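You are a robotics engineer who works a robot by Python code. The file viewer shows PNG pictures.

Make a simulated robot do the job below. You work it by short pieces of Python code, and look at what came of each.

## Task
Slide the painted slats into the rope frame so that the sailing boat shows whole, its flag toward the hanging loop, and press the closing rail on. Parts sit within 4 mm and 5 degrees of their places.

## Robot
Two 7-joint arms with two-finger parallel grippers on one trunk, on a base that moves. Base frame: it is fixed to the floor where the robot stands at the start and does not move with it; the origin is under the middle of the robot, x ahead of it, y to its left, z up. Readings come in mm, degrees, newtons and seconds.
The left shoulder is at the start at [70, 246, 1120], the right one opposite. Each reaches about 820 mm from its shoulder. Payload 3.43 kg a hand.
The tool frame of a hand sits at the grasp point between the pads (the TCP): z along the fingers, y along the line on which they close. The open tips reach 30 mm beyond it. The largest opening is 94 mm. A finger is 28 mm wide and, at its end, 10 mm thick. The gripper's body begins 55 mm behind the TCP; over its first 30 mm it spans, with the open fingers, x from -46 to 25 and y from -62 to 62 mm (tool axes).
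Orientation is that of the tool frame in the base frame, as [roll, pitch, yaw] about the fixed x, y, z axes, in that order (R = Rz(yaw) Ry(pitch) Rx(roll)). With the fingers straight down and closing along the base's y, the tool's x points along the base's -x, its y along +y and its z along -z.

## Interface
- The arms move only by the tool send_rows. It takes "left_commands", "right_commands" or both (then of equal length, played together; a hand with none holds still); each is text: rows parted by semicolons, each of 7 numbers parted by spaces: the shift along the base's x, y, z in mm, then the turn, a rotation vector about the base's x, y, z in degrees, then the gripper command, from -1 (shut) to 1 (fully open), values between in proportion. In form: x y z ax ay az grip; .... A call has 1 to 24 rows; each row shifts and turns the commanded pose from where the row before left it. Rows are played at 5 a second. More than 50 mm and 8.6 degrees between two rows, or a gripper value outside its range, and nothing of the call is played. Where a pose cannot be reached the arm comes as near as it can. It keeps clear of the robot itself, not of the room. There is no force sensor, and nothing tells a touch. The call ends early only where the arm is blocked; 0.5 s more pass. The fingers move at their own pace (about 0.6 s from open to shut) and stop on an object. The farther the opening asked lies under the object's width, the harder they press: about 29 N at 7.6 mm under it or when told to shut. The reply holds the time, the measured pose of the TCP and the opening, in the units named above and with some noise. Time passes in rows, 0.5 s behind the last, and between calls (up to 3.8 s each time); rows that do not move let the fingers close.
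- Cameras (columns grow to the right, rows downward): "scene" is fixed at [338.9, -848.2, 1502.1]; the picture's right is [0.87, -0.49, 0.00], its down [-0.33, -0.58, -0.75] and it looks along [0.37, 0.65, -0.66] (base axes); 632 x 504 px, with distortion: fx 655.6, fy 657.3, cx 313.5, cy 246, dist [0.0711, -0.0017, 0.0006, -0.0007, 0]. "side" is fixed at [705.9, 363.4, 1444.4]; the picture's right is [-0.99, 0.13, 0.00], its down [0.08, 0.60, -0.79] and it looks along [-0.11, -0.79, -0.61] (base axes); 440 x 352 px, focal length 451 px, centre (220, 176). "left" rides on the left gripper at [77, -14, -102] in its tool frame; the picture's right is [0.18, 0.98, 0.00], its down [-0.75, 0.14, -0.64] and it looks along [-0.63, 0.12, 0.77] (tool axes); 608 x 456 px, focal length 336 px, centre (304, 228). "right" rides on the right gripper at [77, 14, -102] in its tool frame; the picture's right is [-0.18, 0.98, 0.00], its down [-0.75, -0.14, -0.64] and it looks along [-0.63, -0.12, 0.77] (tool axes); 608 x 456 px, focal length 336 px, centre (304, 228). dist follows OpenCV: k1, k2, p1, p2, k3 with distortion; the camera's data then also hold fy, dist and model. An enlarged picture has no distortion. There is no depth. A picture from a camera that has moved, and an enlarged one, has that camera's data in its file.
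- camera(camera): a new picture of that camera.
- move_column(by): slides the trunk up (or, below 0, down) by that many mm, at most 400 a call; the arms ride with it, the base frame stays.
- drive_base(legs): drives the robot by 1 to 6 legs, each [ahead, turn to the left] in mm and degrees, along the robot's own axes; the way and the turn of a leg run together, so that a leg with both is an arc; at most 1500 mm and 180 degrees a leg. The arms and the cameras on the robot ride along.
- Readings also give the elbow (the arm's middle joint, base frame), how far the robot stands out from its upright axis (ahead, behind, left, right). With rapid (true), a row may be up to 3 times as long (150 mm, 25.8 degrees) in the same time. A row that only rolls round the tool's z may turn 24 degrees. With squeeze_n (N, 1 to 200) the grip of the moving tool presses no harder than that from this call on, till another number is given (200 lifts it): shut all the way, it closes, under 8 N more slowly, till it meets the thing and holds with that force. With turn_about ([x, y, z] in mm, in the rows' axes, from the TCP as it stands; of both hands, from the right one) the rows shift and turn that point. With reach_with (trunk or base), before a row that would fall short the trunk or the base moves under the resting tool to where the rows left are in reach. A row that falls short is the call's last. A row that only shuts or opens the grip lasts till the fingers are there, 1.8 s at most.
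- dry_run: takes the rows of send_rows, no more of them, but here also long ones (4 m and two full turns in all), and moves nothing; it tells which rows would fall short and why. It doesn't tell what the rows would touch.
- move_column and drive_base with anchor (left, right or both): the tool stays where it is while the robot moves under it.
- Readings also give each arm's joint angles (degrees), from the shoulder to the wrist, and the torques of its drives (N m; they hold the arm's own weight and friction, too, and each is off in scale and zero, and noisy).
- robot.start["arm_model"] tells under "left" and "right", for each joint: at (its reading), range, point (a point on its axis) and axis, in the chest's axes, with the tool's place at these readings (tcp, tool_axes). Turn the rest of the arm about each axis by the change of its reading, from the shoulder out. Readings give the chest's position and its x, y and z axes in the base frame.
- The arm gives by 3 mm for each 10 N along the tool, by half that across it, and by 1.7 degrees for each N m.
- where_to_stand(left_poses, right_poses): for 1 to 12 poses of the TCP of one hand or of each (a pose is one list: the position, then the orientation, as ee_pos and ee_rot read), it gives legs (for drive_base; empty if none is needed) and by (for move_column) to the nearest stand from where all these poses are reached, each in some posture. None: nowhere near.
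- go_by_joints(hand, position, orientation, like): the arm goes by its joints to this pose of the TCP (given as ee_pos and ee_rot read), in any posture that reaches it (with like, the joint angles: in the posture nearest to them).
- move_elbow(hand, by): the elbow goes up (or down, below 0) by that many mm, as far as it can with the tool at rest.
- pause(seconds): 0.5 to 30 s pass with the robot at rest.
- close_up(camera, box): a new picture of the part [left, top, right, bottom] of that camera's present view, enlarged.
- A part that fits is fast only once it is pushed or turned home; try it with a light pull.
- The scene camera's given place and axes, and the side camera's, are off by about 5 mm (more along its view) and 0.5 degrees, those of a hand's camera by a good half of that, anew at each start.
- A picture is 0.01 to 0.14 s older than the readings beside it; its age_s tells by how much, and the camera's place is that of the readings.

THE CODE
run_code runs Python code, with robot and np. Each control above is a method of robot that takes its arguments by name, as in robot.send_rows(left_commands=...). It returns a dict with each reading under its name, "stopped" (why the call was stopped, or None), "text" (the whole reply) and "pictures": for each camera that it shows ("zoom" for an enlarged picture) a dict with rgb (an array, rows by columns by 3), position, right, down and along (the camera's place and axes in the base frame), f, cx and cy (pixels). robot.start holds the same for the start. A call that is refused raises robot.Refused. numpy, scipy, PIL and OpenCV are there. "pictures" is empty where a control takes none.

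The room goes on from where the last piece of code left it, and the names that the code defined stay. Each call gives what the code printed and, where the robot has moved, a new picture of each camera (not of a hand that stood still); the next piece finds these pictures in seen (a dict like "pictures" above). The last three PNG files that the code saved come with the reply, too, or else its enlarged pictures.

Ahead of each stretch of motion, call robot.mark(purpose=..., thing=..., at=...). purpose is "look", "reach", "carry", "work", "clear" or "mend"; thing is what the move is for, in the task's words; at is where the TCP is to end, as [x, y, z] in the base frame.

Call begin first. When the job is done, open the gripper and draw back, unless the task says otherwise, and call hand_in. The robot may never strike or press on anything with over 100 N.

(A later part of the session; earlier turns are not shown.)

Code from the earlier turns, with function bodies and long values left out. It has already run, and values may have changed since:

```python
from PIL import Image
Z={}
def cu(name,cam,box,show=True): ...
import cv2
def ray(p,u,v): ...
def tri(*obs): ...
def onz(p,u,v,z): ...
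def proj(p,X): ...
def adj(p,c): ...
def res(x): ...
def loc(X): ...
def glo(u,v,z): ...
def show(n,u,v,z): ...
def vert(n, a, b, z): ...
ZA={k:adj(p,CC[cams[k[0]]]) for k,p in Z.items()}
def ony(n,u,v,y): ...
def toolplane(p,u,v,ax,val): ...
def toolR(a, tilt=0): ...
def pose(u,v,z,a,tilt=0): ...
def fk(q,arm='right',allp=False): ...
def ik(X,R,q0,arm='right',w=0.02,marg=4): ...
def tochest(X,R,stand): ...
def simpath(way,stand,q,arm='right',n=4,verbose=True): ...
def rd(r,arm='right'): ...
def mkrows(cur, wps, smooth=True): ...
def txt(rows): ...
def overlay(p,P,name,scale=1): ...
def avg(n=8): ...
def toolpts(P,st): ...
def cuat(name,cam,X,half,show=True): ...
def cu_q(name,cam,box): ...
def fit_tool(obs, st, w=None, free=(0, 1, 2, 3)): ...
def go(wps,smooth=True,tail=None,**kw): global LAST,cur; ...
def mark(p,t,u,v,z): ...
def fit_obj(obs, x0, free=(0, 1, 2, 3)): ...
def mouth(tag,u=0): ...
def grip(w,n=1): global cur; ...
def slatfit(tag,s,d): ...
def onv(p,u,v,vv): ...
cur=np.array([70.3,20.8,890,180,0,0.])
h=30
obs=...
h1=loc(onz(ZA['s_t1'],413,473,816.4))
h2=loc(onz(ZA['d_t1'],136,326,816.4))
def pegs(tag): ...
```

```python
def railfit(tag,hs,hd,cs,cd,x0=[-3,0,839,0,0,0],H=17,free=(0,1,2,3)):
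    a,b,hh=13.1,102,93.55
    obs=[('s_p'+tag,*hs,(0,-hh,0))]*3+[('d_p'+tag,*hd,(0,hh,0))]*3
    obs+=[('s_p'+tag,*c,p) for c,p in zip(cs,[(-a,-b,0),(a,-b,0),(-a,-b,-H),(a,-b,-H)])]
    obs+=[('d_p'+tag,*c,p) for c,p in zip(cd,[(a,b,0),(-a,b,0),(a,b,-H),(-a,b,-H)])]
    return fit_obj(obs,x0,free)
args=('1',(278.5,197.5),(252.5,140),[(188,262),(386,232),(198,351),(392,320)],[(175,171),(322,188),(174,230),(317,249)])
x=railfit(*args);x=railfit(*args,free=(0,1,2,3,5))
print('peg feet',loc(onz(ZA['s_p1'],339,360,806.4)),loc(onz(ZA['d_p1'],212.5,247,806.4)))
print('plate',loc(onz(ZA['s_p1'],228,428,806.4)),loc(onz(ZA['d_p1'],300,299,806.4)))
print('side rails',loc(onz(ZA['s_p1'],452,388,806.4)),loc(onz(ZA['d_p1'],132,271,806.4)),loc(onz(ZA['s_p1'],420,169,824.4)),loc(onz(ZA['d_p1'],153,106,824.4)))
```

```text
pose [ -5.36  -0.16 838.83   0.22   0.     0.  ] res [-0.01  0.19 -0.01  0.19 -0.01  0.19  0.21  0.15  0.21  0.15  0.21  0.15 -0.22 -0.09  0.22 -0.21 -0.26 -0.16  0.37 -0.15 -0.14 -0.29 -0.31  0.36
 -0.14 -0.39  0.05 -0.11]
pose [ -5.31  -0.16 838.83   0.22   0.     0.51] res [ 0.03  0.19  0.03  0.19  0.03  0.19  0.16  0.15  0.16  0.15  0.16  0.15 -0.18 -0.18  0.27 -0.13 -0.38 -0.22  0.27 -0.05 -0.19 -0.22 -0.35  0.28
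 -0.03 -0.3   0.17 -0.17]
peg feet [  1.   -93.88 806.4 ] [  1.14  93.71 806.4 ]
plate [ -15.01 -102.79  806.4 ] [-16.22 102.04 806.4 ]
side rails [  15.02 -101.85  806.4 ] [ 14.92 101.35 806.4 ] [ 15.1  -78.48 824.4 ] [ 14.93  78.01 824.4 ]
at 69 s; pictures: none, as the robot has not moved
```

```python
r=go([(3.4,1.1,862,179.8,0,10,2)])
pegs('2')
```

```text
stopped None t 69.5 cmd [  3.4   1.1 862.  179.8   0.   10. ] read [ -0.45  -0.77 861.9  180.33  -0.2    0.1 ] width 25.1 q [153.0, -5.6, 12.5, 135.5, 3.2, -19.5, -52.7] chest z 1121.4
at 69 s; pictures: scene, right, side, s_p2.png, d_p2.png
```

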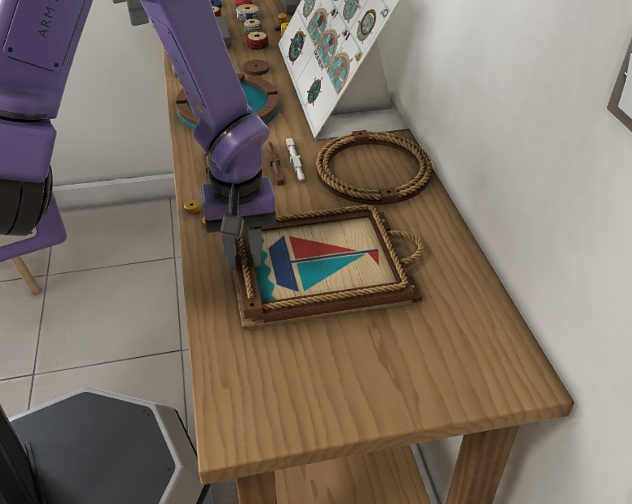

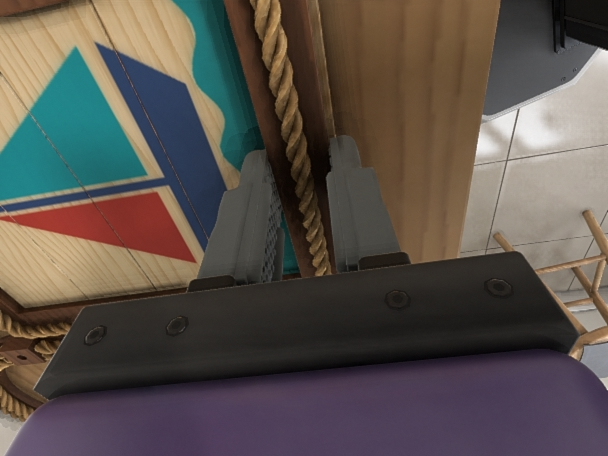

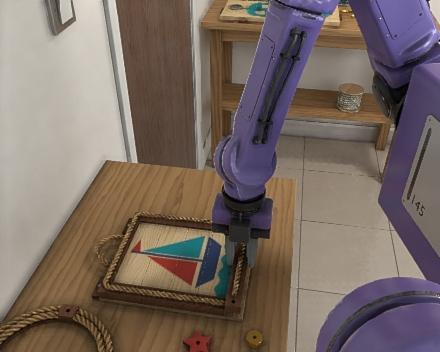

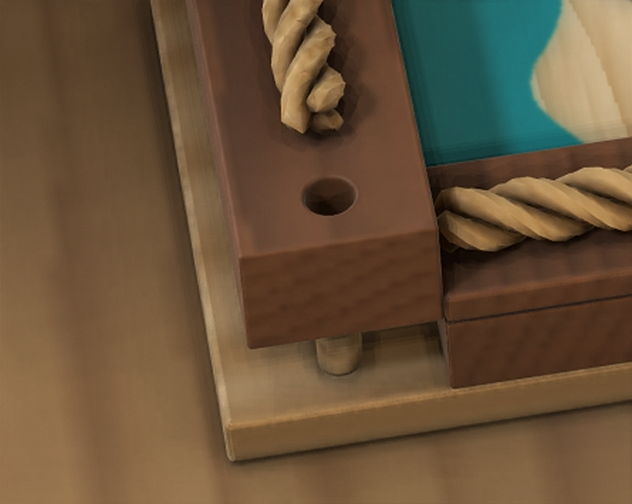

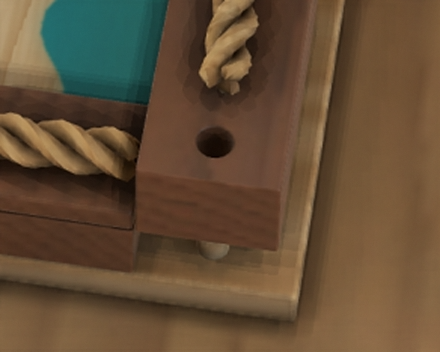

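```python
args=('2',(329.5,195),(215,142),[(239,259),(437,229),(248,348),(441,318)],[(137,173),(284,190),(137,232),(279,251)])
x=railfit(*args)
du,dv,da=1.15-x[0],-0.05-x[1],0.03-x[3];print(du,dv,da)
if max(abs(du),abs(dv))<0.8 and abs(da)<0.4:
    u1,v1,a1=cur[0]+du,cur[1]+dv,cur[3]+da;zhome=cur[2]-(x[2]-823.4);print('zhome',zhome)
    mark('work','closing rail',1.2,0,846)
    r=go([(u1,v1,861,a1,0,10,1),(u1,v1,zhome+5,a1,0,10,3)],smooth=False)
    pegs('3')
```

```text
pose [  1.3    0.33 837.36   0.19   0.     0.  ] res [-0.07  0.19 -0.07  0.19 -0.07  0.19  0.19  0.17  0.19  0.17  0.19  0.17 -0.18 -0.05  0.15 -0.15 -0.19 -0.15  0.48 -0.25 -0.09 -0.29 -0.35  0.36
 -0.17 -0.42  0.12 -0.14]
-0.15485245502433154 -0.37957612664624724 -0.15960846952873445
zhome 848.0380368621289
stopped None t 70.6 cmd [  3.25   0.72 853.04 179.64   0.    10.  ] read [  0.44  -0.59 853.2  179.93  -0.1    0.3 ] width 25.1 q [150.7, -5.8, 12.0, 135.0, 2.6, -17.6, -53.2] chest z 1121.4
at 71 s; pictures: scene, right, side, s_p3.png, d_p3.png
```

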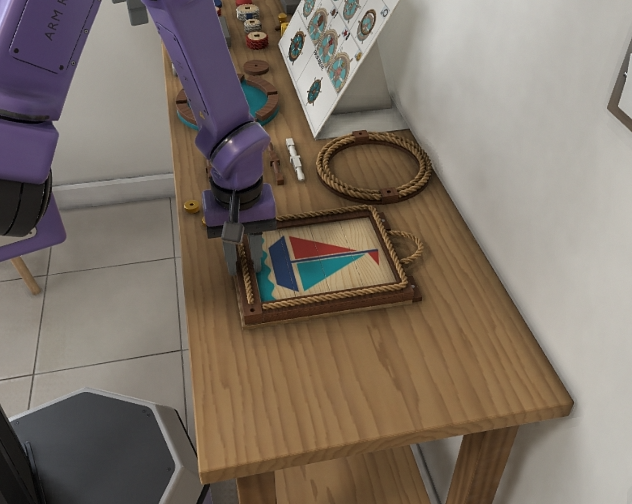

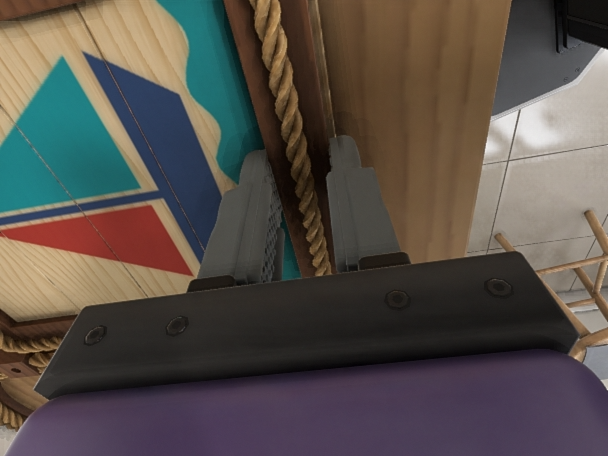

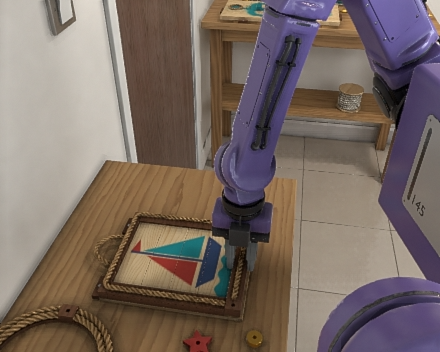

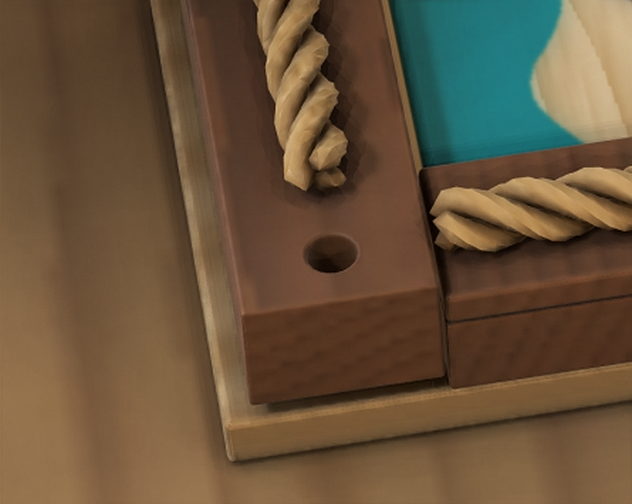

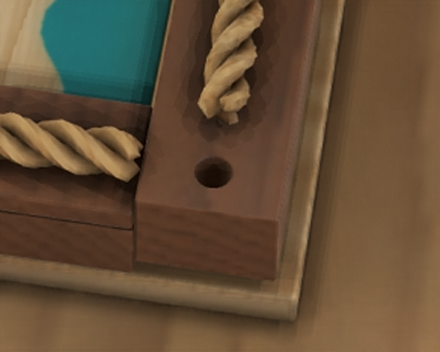

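```python
x=railfit('3',(331.5,253),(213.5,172),[(242,315),(440,286),(251,404),(444,376)],[(136,203),(282,220),(135,261),(277,281)])
r=go([(u1,v1,zhome-3,a1,0,10,3)],smooth=False)
pegs('4');print(r['right_joint torques'])
cu_q('r_hold2','right',[130,0,470,255]);Image.fromarray(Z['r_hold2']['rgb']).save('r_hold2.png')
```

```text
pose [  1.25  -0.58 827.37  -0.     0.     0.  ] res [ 0.03  0.14  0.03  0.14  0.03  0.14  0.17  0.21  0.17  0.21  0.17  0.21 -0.17  0.14  0.   -0.03 -0.19 -0.12  0.32 -0.43 -0.09 -0.31 -0.43  0.42
  0.02 -0.44  0.05 -0.27]
stopped None t 71.5 cmd [  3.25   0.72 845.04 179.64   0.    10.  ] read [ -1.32  -1.67 850.6  179.93   0.3    0.2 ] width 25.1 q [150.0, -6.3, 11.9, 134.8, 2.3, -16.6, -53.2] chest z 1121.9
[7.84, 0.17, -2.52, -2.5, 0.03, 0.25, 0.11]
at 71 s; pictures: scene, right, side, s_p4.png, d_p4.png, r_hold2.png
```

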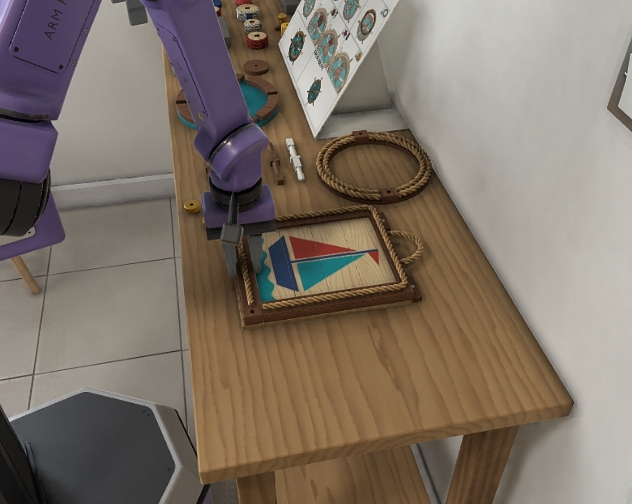

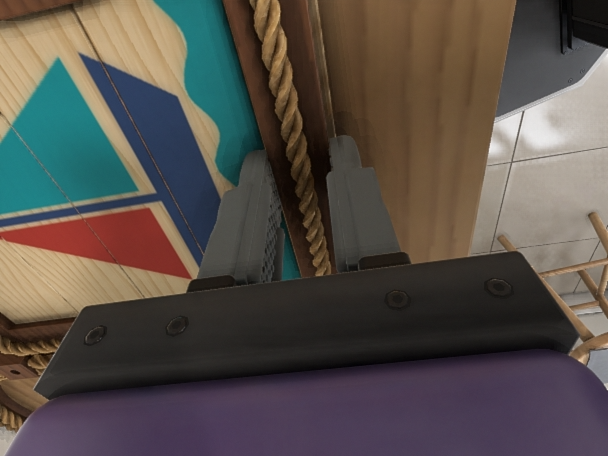

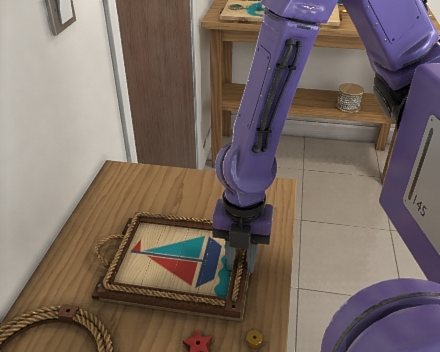

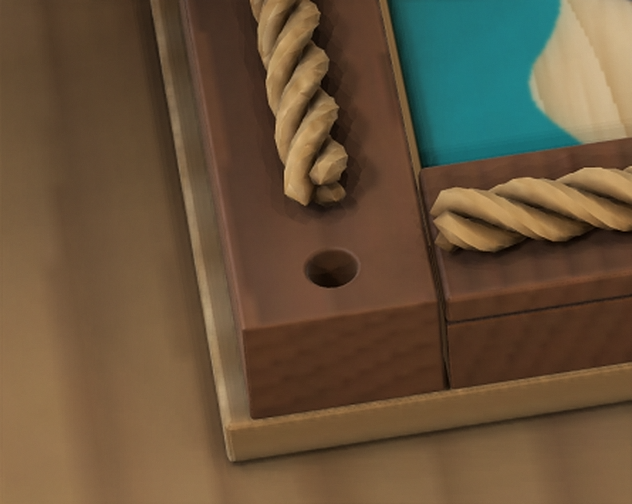

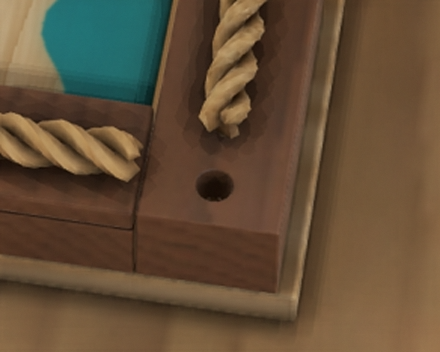

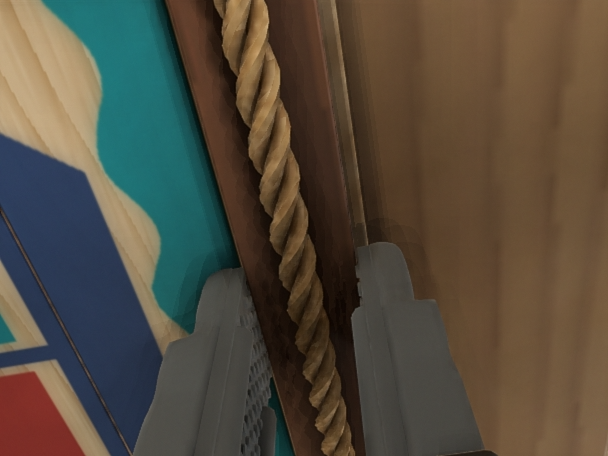

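```python
x=railfit('4',(332.5,268),(214.5,185),[(243,330),(441,301),(252,419),(445,390)],[(136,216),(282,233),(135,272),(277,291)])
cuat('s_f','scene',glo(0,-10,822),30);cuat('d_f','side',glo(0,10,822),24);
```

```text
pose [  1.15  -0.29 824.17   0.04   0.     0.  ] res [ 0.03  0.14  0.03  0.14  0.03  0.14  0.06  0.08  0.06  0.08  0.06  0.08 -0.14  0.14 -0.03 -0.04 -0.16 -0.18  0.29 -0.36  0.03 -0.42 -0.38  0.29
  0.14 -0.23  0.11  0.12]
at 71 s; pictures: s_f.png, d_f.png
```

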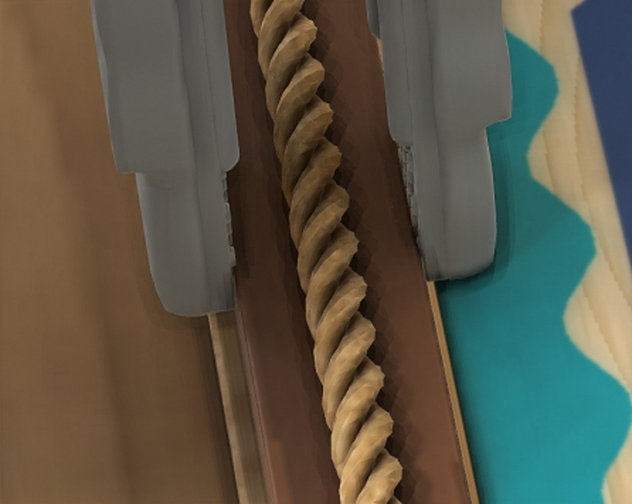

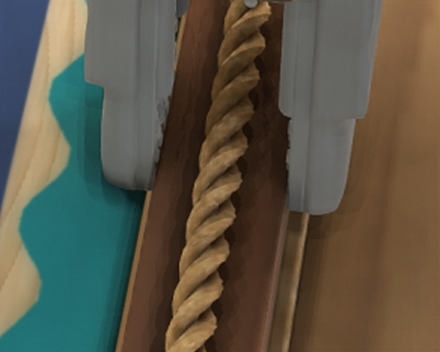

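```python
h=13.5
obs=[('s_f',427,281,(13,-h,30)),('s_f',234,311,(13,h,30)),('d_f',146,190,(-13,-h,30)),('d_f',290,211,(-13,h,30))]
dx,rs=fit_tool(obs,cur,free=(0,1,2));print(cur[:3]+dx,rs)
vert('s_p4',(449,388),(444,304),806.4);vert('s_p4',(445,390),(441,301),806.4);vert('s_p4',(252,419),(243,330),806.4)
vert('d_p4',(132,271),(133,213),806.4);vert('d_p4',(277,291),(282,233),806.4)
Image.fromarray(Z['s_p4']['rgb'][270:470,200:520]).resize((1280,800),Image.BICUBIC).save('zz.png')
Image.fromarray(Z['d_p4']['rgb'][180:330,80:320]).resize((1200,750),Image.BICUBIC).save('zz2.png')
```

```text
[  1.41  -0.88 848.08] [ 0.02  0.2   0.35 -0.32  1.12  0.28 -0.74 -0.22]
s_p4 [  14.63 -101.77  806.4 ] -> 822.8989004037661
s_p4 [  14.05 -102.01  806.4 ] -> 823.8471193293327
s_p4 [ -11.7  -101.87  806.4 ] -> 823.8847033926662
d_p4 [ 14.92 101.35 806.4 ] -> 823.6960656309041
d_p4 [-11.86 101.07 806.4 ] -> 823.7433235173432
at 71 s; pictures: zz.png, zz2.png
```

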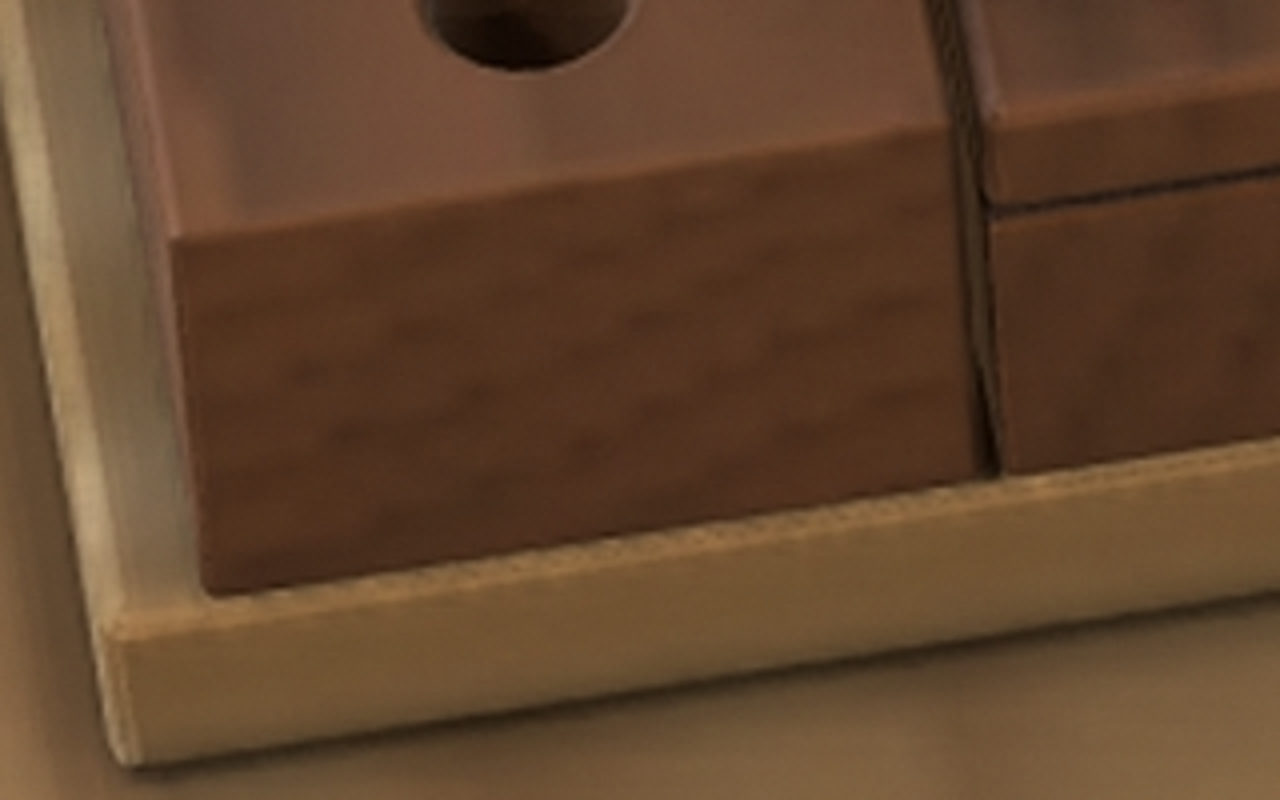

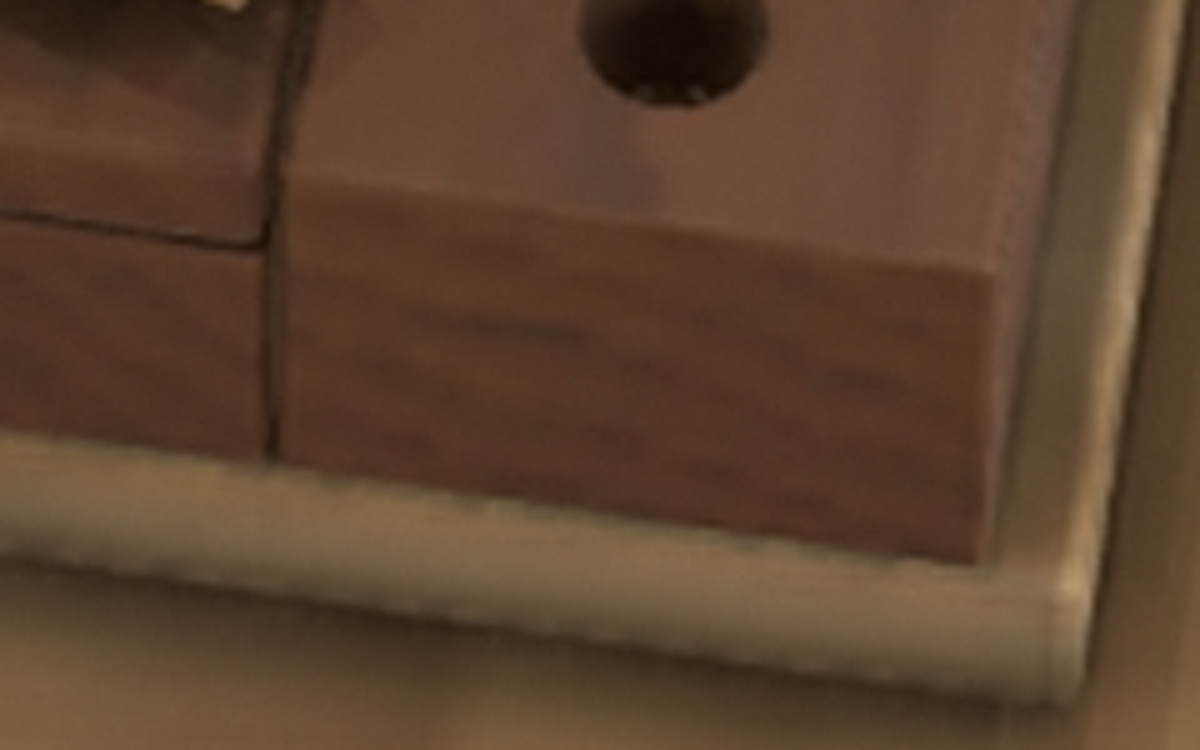

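```python
r=go([(u1,v1,841,a1,0,10,2),(u1,v1,841,a1,0,10,1)],smooth=False)
print(r['right_joint torques']);pegs('5')
r=go([(u1,v1,849.8,a1,0,10,2),(u1,v1,853,a1,0,10,2)],smooth=False)
print(r['right_joint torques']);pegs('6')
Image.fromarray(np.hstack([Z['s_p5']['rgb'],Z['s_p6']['rgb']])).save('zz.png')
Image.fromarray(np.hstack([Z['d_p5']['rgb'],Z['d_p6']['rgb']])).save('zz2.png')
cu_q('r_hold3','right',[130,0,470,255]);Image.fromarray(Z['r_hold3']['rgb']).save('r_hold3.png')
```

```text
stopped None t 72.1 cmd [  3.25   0.72 841.   179.64   0.    10.  ] read [ -1.32  -1.67 850.6  179.93   0.4    0.2 ] width 25.1 q [149.8, -6.4, 11.9, 134.6, 2.3, -16.7, -53.1] chest z 1121.6
[4.08, -0.07, -1.6, -1.92, 0.11, 0.54, 0.13]
stopped None t 73.5 cmd [  3.25   0.72 853.   179.64   0.    10.  ] read [  1.85  -1.4  853.3  179.93  -0.1    0.  ] width 25.1 q [150.8, -6.2, 12.2, 134.9, 2.5, -17.7, -52.7] chest z 1121.1
[13.05, 1.55, -1.12, -3.56, 0.26, 0.29, 0.14]
at 73 s; pictures: scene, side, zz.png, zz2.png, r_hold3.png
```

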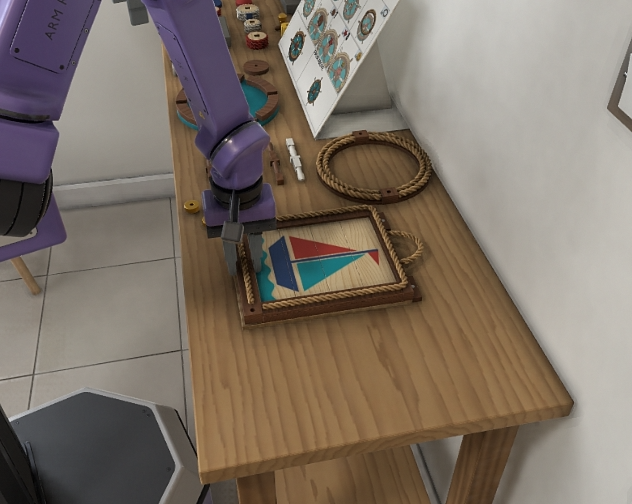

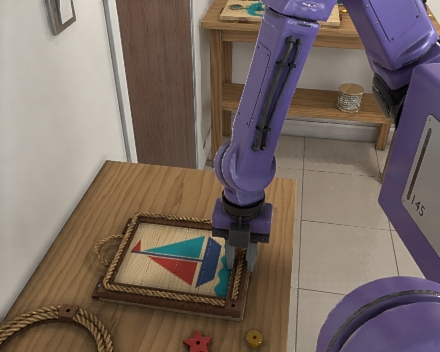

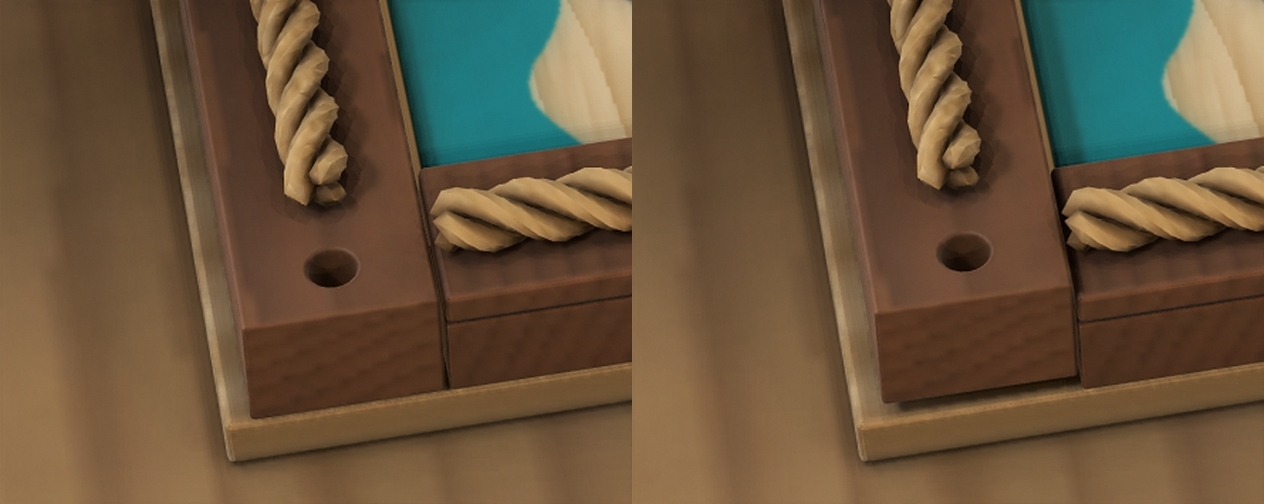

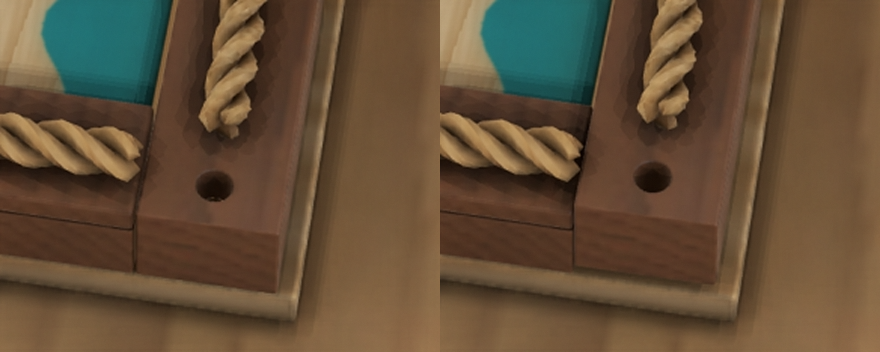

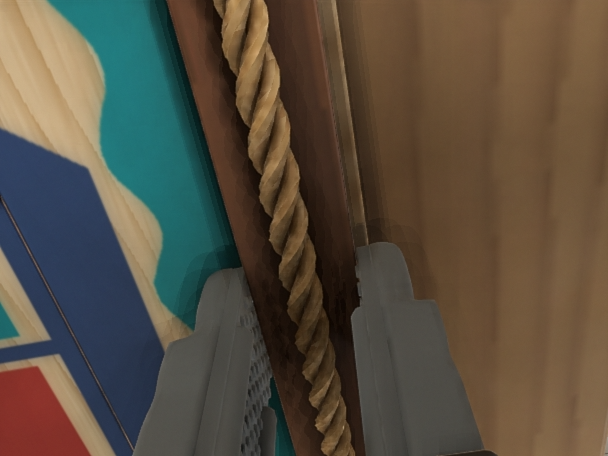

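```python
mark('work','closing rail',1.2,0,854)
r=go([(u1,v1,849.3,a1,0,10,1),(u1,v1,849.3,a1,0,10,1),(u1,v1,849.3,a1,0,33,1),(u1,v1,862,a1,0,33,2),(u1,v1,862,a1,0,12,1),(u1,v1,857,a1,0,12,1),(u1,v1,842,a1,0,12,4),(u1,v1,842,a1,0,12,1)],smooth=False)
print(r['right_joint torques']);pegs('7')
Image.fromarray(np.hstack([Z['s_p5']['rgb'],Z['s_p7']['rgb']])).save('zz.png')
Image.fromarray(np.hstack([Z['d_p5']['rgb'],Z['d_p7']['rgb']])).save('zz2.png')
cuat('s_f','scene',glo(0,-10,822),30);
def shift(a,b,box):
    x0,y0,x1,y1=box;A=cv2.cvtColor(Z[a]['rgb'],cv2.COLOR_RGB2GRAY).astype(np.float32);B=cv2.cvtColor(Z[b]['rgb'],cv2.COLOR_RGB2GRAY).astype(np.float32)
    m=25;R=cv2.matchTemplate(B[max(y0-m,0):y1+m,x0-m:x1+m],A[y0:y1,x0:x1],cv2.TM_CCOEFF_NORMED);j,i=np.unravel_index(R.argmax(),R.shape)
    f=lambda l,c,r:(l-r)/(2*(l-2*c+r))
    return round(float(i-m+f(*R[j,i-1:i+2])),2),round(float(j-min(m,y0)+f(*R[j-1:j+2,i])),2)
for t in '4567':print(t,'rail',shift('s_p5','s_p'+t,(280,130,370,295)),shift('d_p5','d_p'+t,(190,70,255,205)),'frame',shift('s_p5','s_p'+t,(470,170,590,260)))
```

```text
stopped None t 76.8 cmd [  3.25   0.72 842.   179.64   0.    12.  ] read [ -0.19  -2.26 856.8  179.73   0.3    0.2 ] width 12.1 q [150.9, -5.9, 11.9, 134.6, 2.2, -18.1, -52.4] chest z 1121.9
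[-2.37, -0.55, 0.01, 1.47, 0.28, 0.35, 0.03]
4 rail (0.12, 0.21) (-0.07, -0.25) frame (0.04, -0.05)
5 rail (0.0, -0.0) (-0.0, 0.0) frame (0.0, 0.0)
6 rail (1.17, -15.74) (-1.92, -8.94) frame (0.2, -0.19)
7 rail (-0.88, 0.26) (0.0, 0.3) frame (-0.21, -0.01)
at 77 s; pictures: scene, right, left, side, zz.png, zz2.png, s_f.png
```

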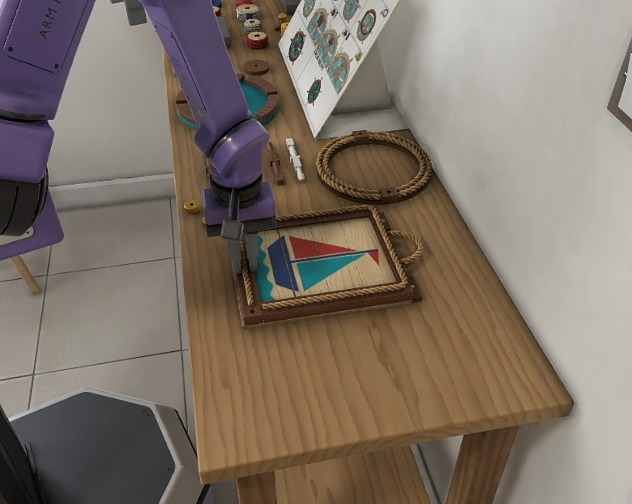

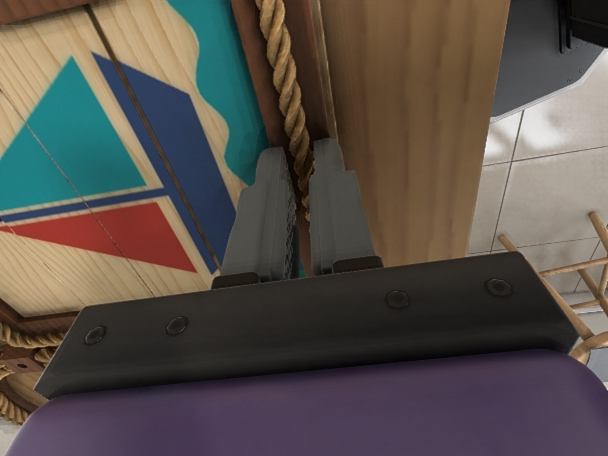

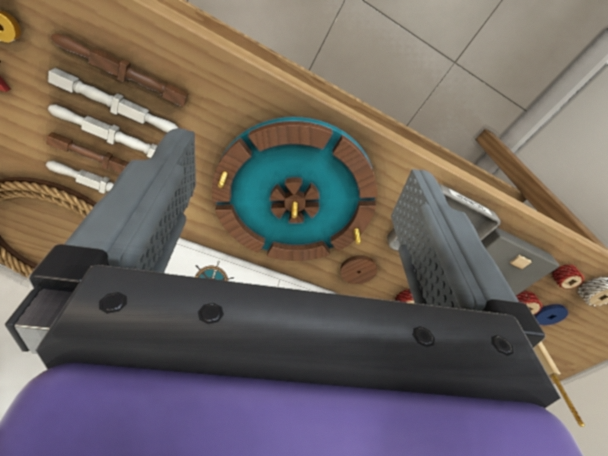

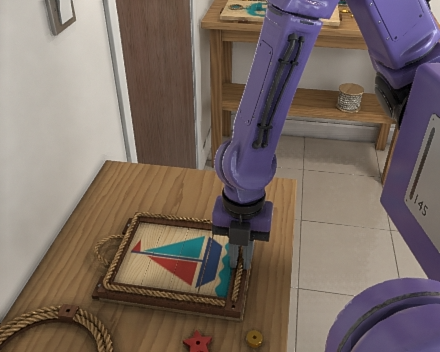

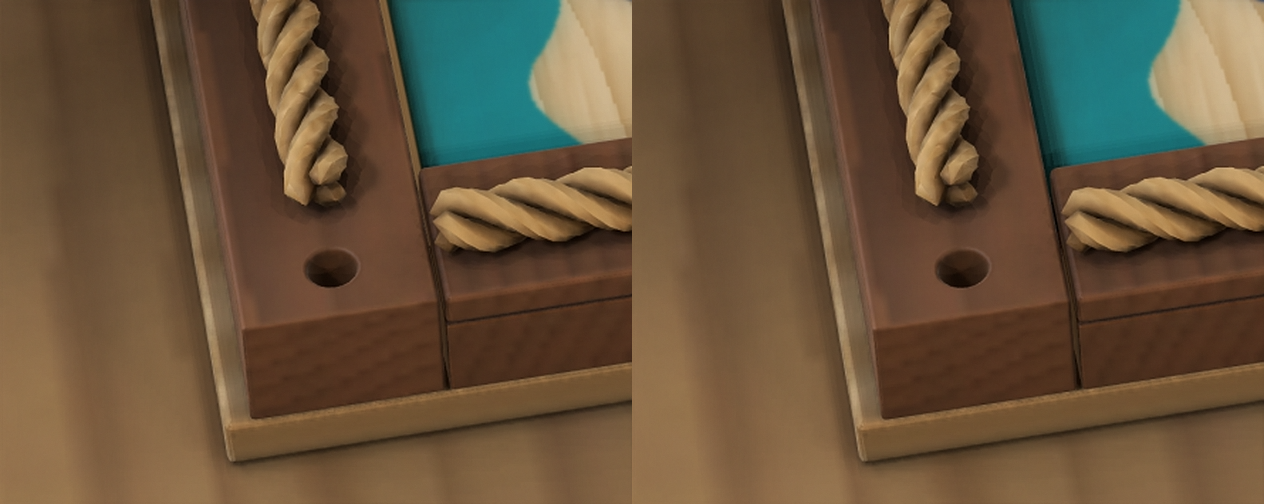

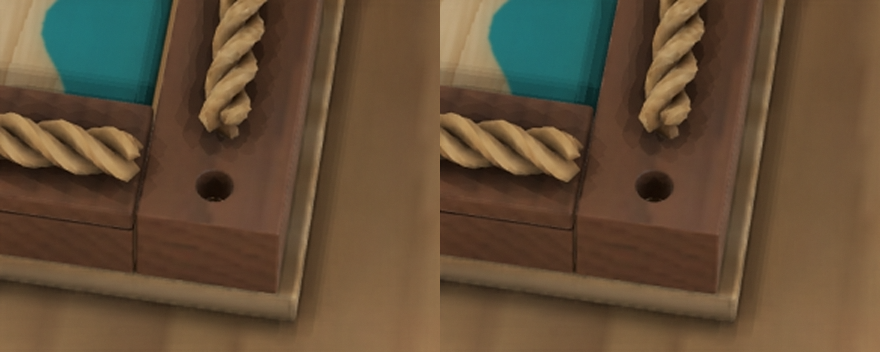

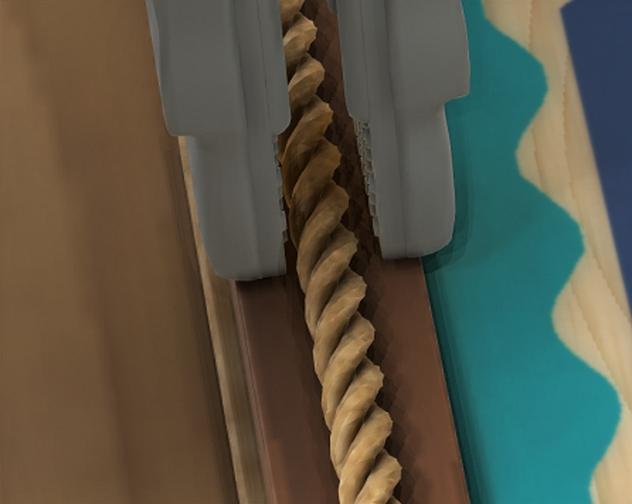

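```python
mark('work','closing rail',1.2,0,852)
r=go([(u1,v1,861,a1,0,12,3),(u1,v1,861,a1,0,33,1),(u1-0.5,v1,851.2,a1,0,33,2),(u1-0.5,v1,851.2,a1,0,33,1),(u1-0.5,v1,851.2,a1,0,10,1),(u1-0.5,v1,854,a1,0,10,2)],smooth=False)
print(r['right_joint torques']);pegs('8')
Image.fromarray(np.hstack([Z['s_p7']['rgb'],Z['s_p8']['rgb']])).save('zz.png')
Image.fromarray(np.hstack([Z['d_p7']['rgb'],Z['d_p8']['rgb']])).save('zz2.png')
cuat('s_f','scene',glo(0,-10,822),30);
for t in '78':print(t,'rail',shift('s_p5','s_p'+t,(280,130,370,295)),shift('d_p5','d_p'+t,(190,70,255,205)),'frame',shift('s_p5','s_p'+t,(470,170,590,260)),shift('d_p5','d_p'+t,(30,110,125,185)))
```

```text
stopped None t 79.7 cmd [  2.75   0.72 854.   179.64   0.    10.  ] read [ -0.7   -0.32 853.   179.83  -0.3    0.  ] width 25.1 q [150.6, -5.9, 12.2, 134.7, 2.0, -18.1, -52.0] chest z 1120.6
[13.55, 1.41, -1.76, -4.48, -0.03, 0.31, 0.0]
7 rail (-0.88, 0.26) (0.0, 0.3) frame (-0.21, -0.01) (-0.38, 0.29)
8 rail (0.05, -8.93) (-1.05, -6.12) frame (0.97, -8.15) (-0.66, -5.34)
at 80 s; pictures: scene, right, left, side, zz.png, zz2.png, s_f.png
```

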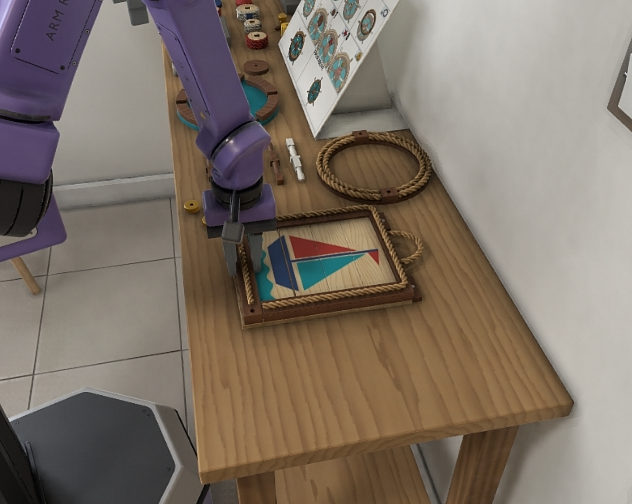

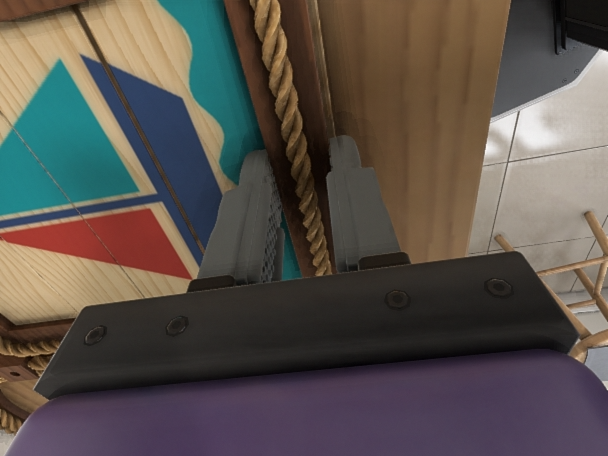

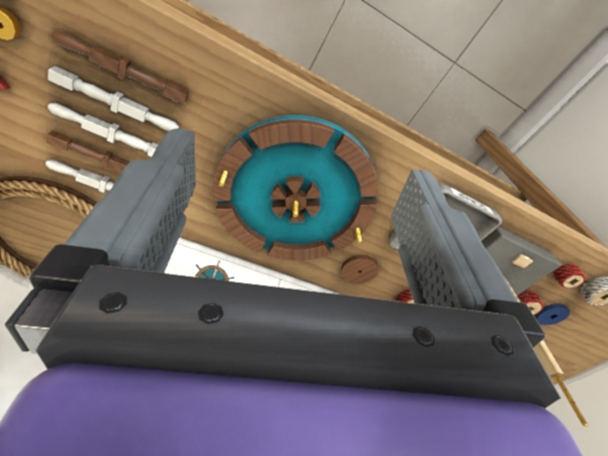

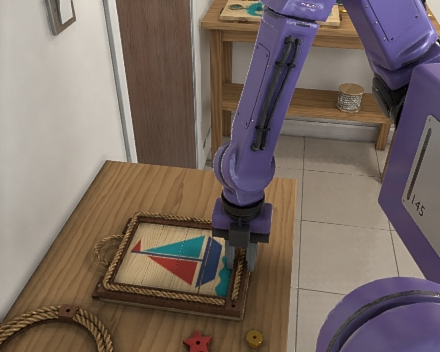

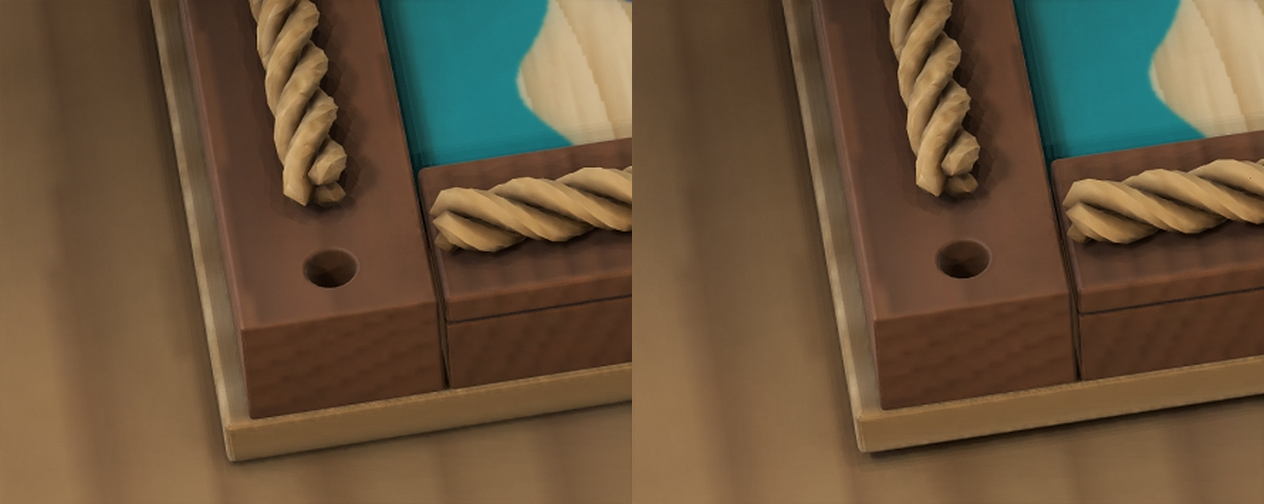

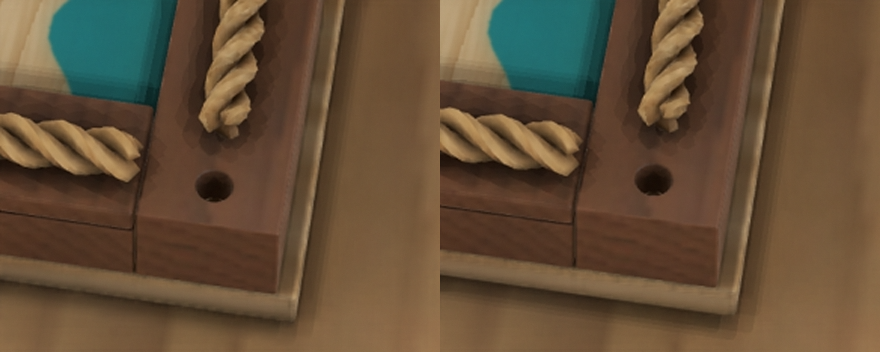

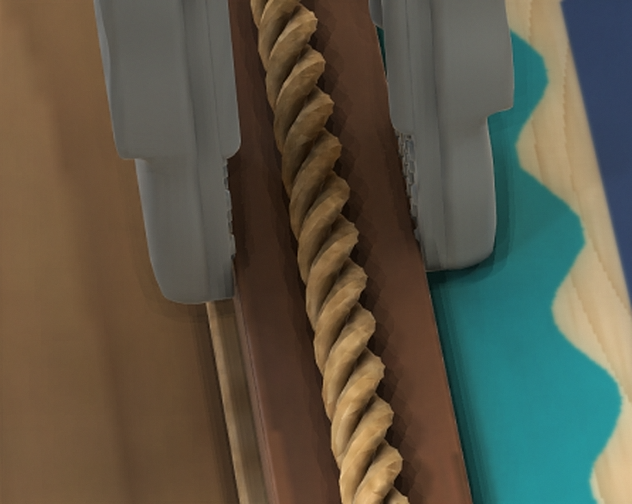

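```python
cuat('s_e2','scene',glo(90,-25,816),45);cuat('d_e2','side',glo(90,25,816),40);
```

```text
at 80 s; pictures: s_e2.png, d_e2.png
```

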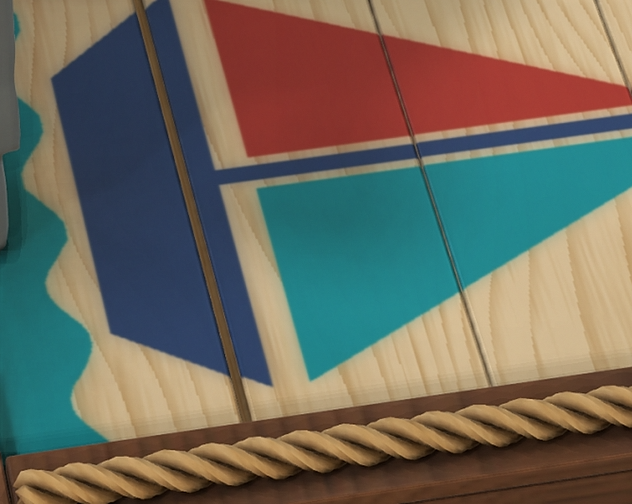

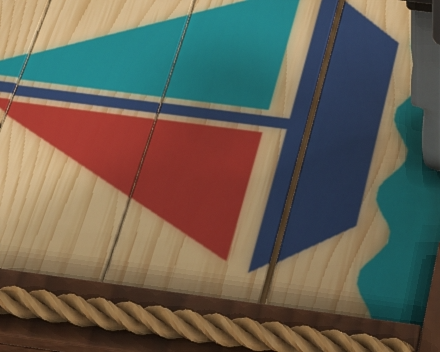

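```python
mark('mend','painted slat with the hull',2,0,846.5)
u2=u1-0.5
r=go([(u2,v1,851,a1,0,10,1),(u2,v1,851,a1,0,10,1),(u2,v1,851,a1,0,34,1),(u2,v1,847.5,a1,0,34,1),(u2,v1,847.5,a1,0,34,1),(u2+1,v1,847.5,a1,0,34,1),(u2+1,v1,847.5,a1,0,40,1)],smooth=False)
print(r['right_joint torques'])
cuat('s_e2','scene',glo(60,-25,816),45);cuat('d_e2','side',glo(60,25,816),40);
```

```text
stopped None t 81.8 cmd [  3.75   0.72 847.5  179.64   0.    40.  ] read [  0.7   -0.09 850.1  179.83   0.3   -0.  ] width 39.5 q [150.1, -6.5, 12.2, 134.7, 1.7, -16.8, -52.1] chest z 1121.3
[10.32, 0.4, -1.58, -3.53, -0.09, 0.32, 0.0]
at 82 s; pictures: scene, right, side, s_e2.png, d_e2.png
```

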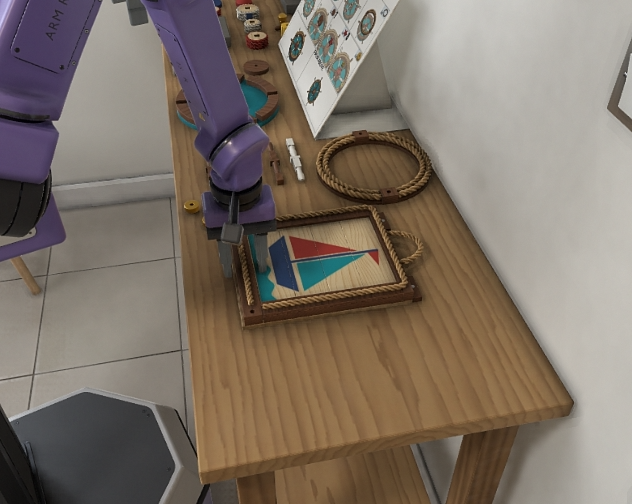

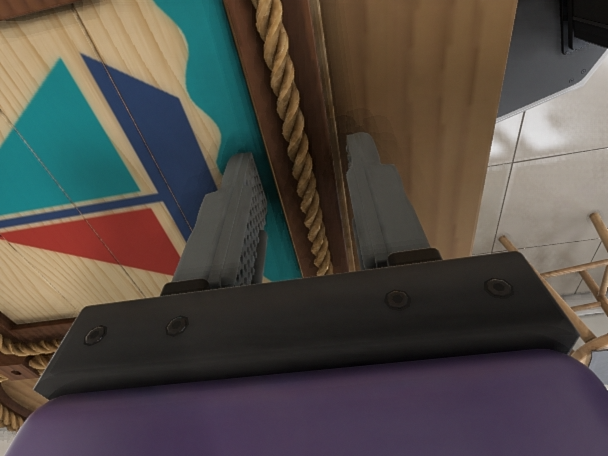

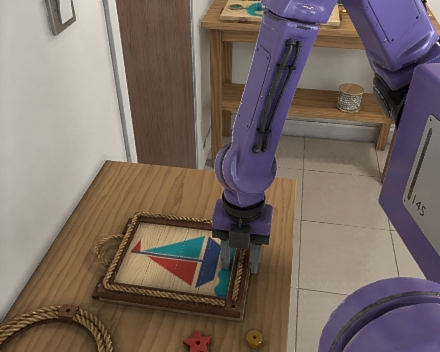

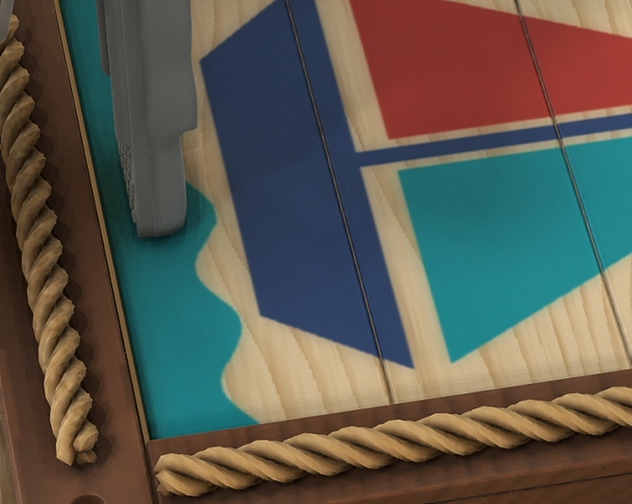

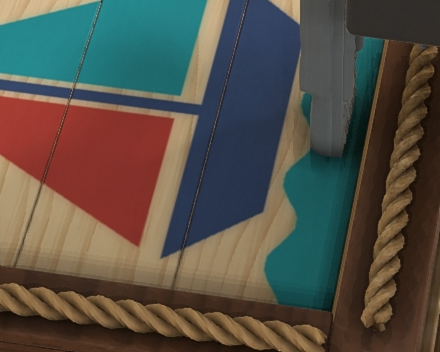

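```python
mark('clear','closing rail',25,0,975)
wps=[(u2+1.8,v1,856,a1,0,40,1),(u2+2,v1,885,a1,0,40,2),(25,0,975,a1,0,94,3)]
rows,_=mkrows(cur,wps);d=robot.dry_run(right_commands=txt(rows));print(d['text'])
if d['text'].startswith('every row'):
    r=go(wps)
    pegs('9')
    print('rail',shift('s_p5','s_p9',(280,130,370,295)),shift('d_p5','d_p9',(190,70,255,205)),'frame',shift('s_p5','s_p9',(470,170,590,260)),shift('d_p5','d_p9',(30,110,125,185)))
    Image.fromarray(np.hstack([Z['s_p9']['rgb'][100:452],Z['d_p9']['rgb']])).save('zz.png')
    cuat('s_fin','scene',glo(125,0,816),115);cuat('d_fin','side',glo(125,0,816),90)
```

```text
every row is in reach
stopped None t 83.9 cmd [ 25.     0.   975.   179.64   0.    94.  ] read [ 21.68  -1.12 974.4  179.63  -0.2    0.3 ] width 94.1 q [169.5, 10.6, 15.2, 132.6, -6.4, -48.3, -31.9] chest z 1119.5
rail (-0.31, -0.2) (-0.35, -0.38) frame (0.26, -0.3) (0.26, -0.2)
at 84 s; pictures: scene, right, side, zz.png, s_fin.png, d_fin.png
```

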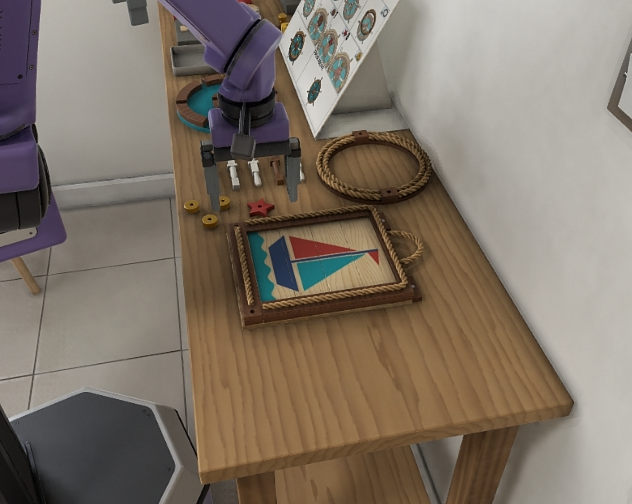

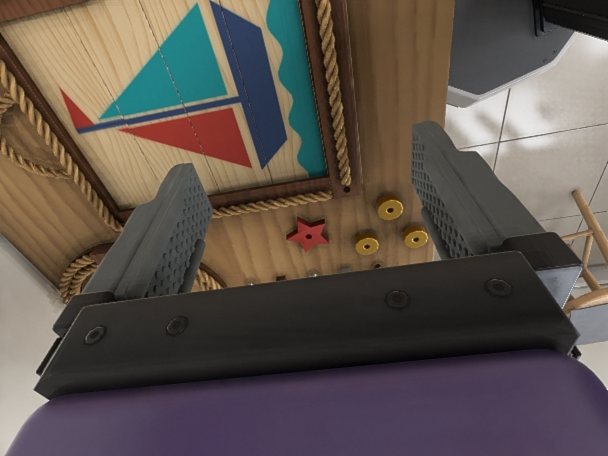

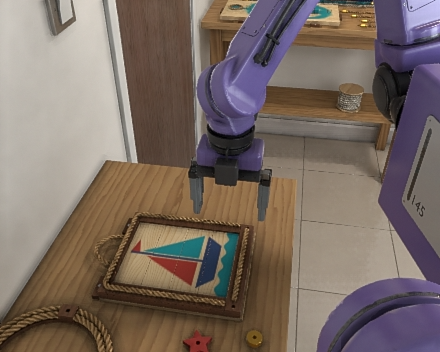

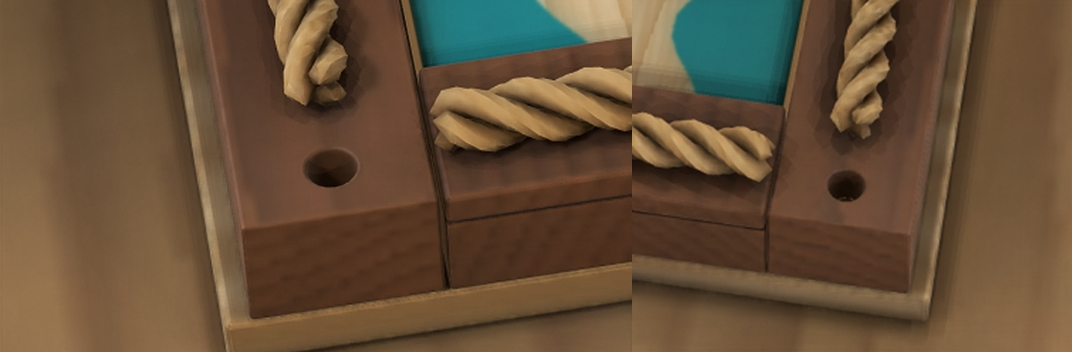

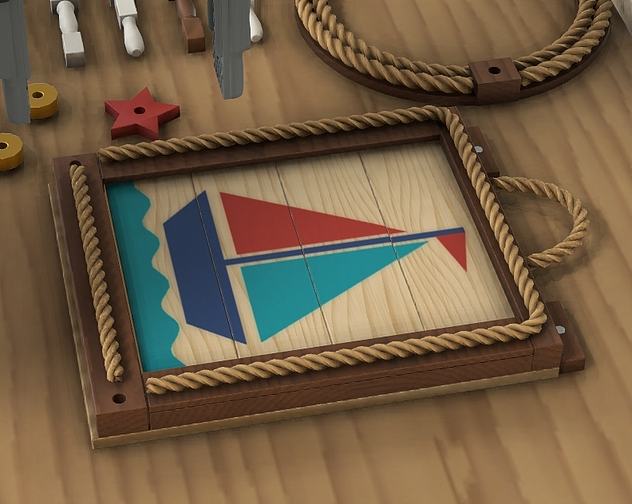

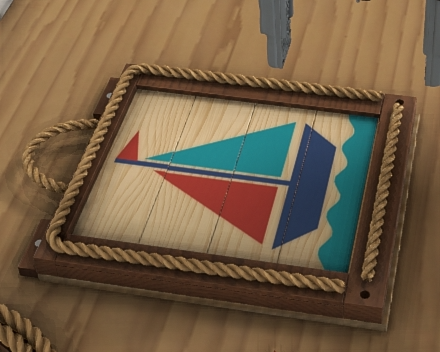

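Request:
hand_in()

```text
Handed in.
```

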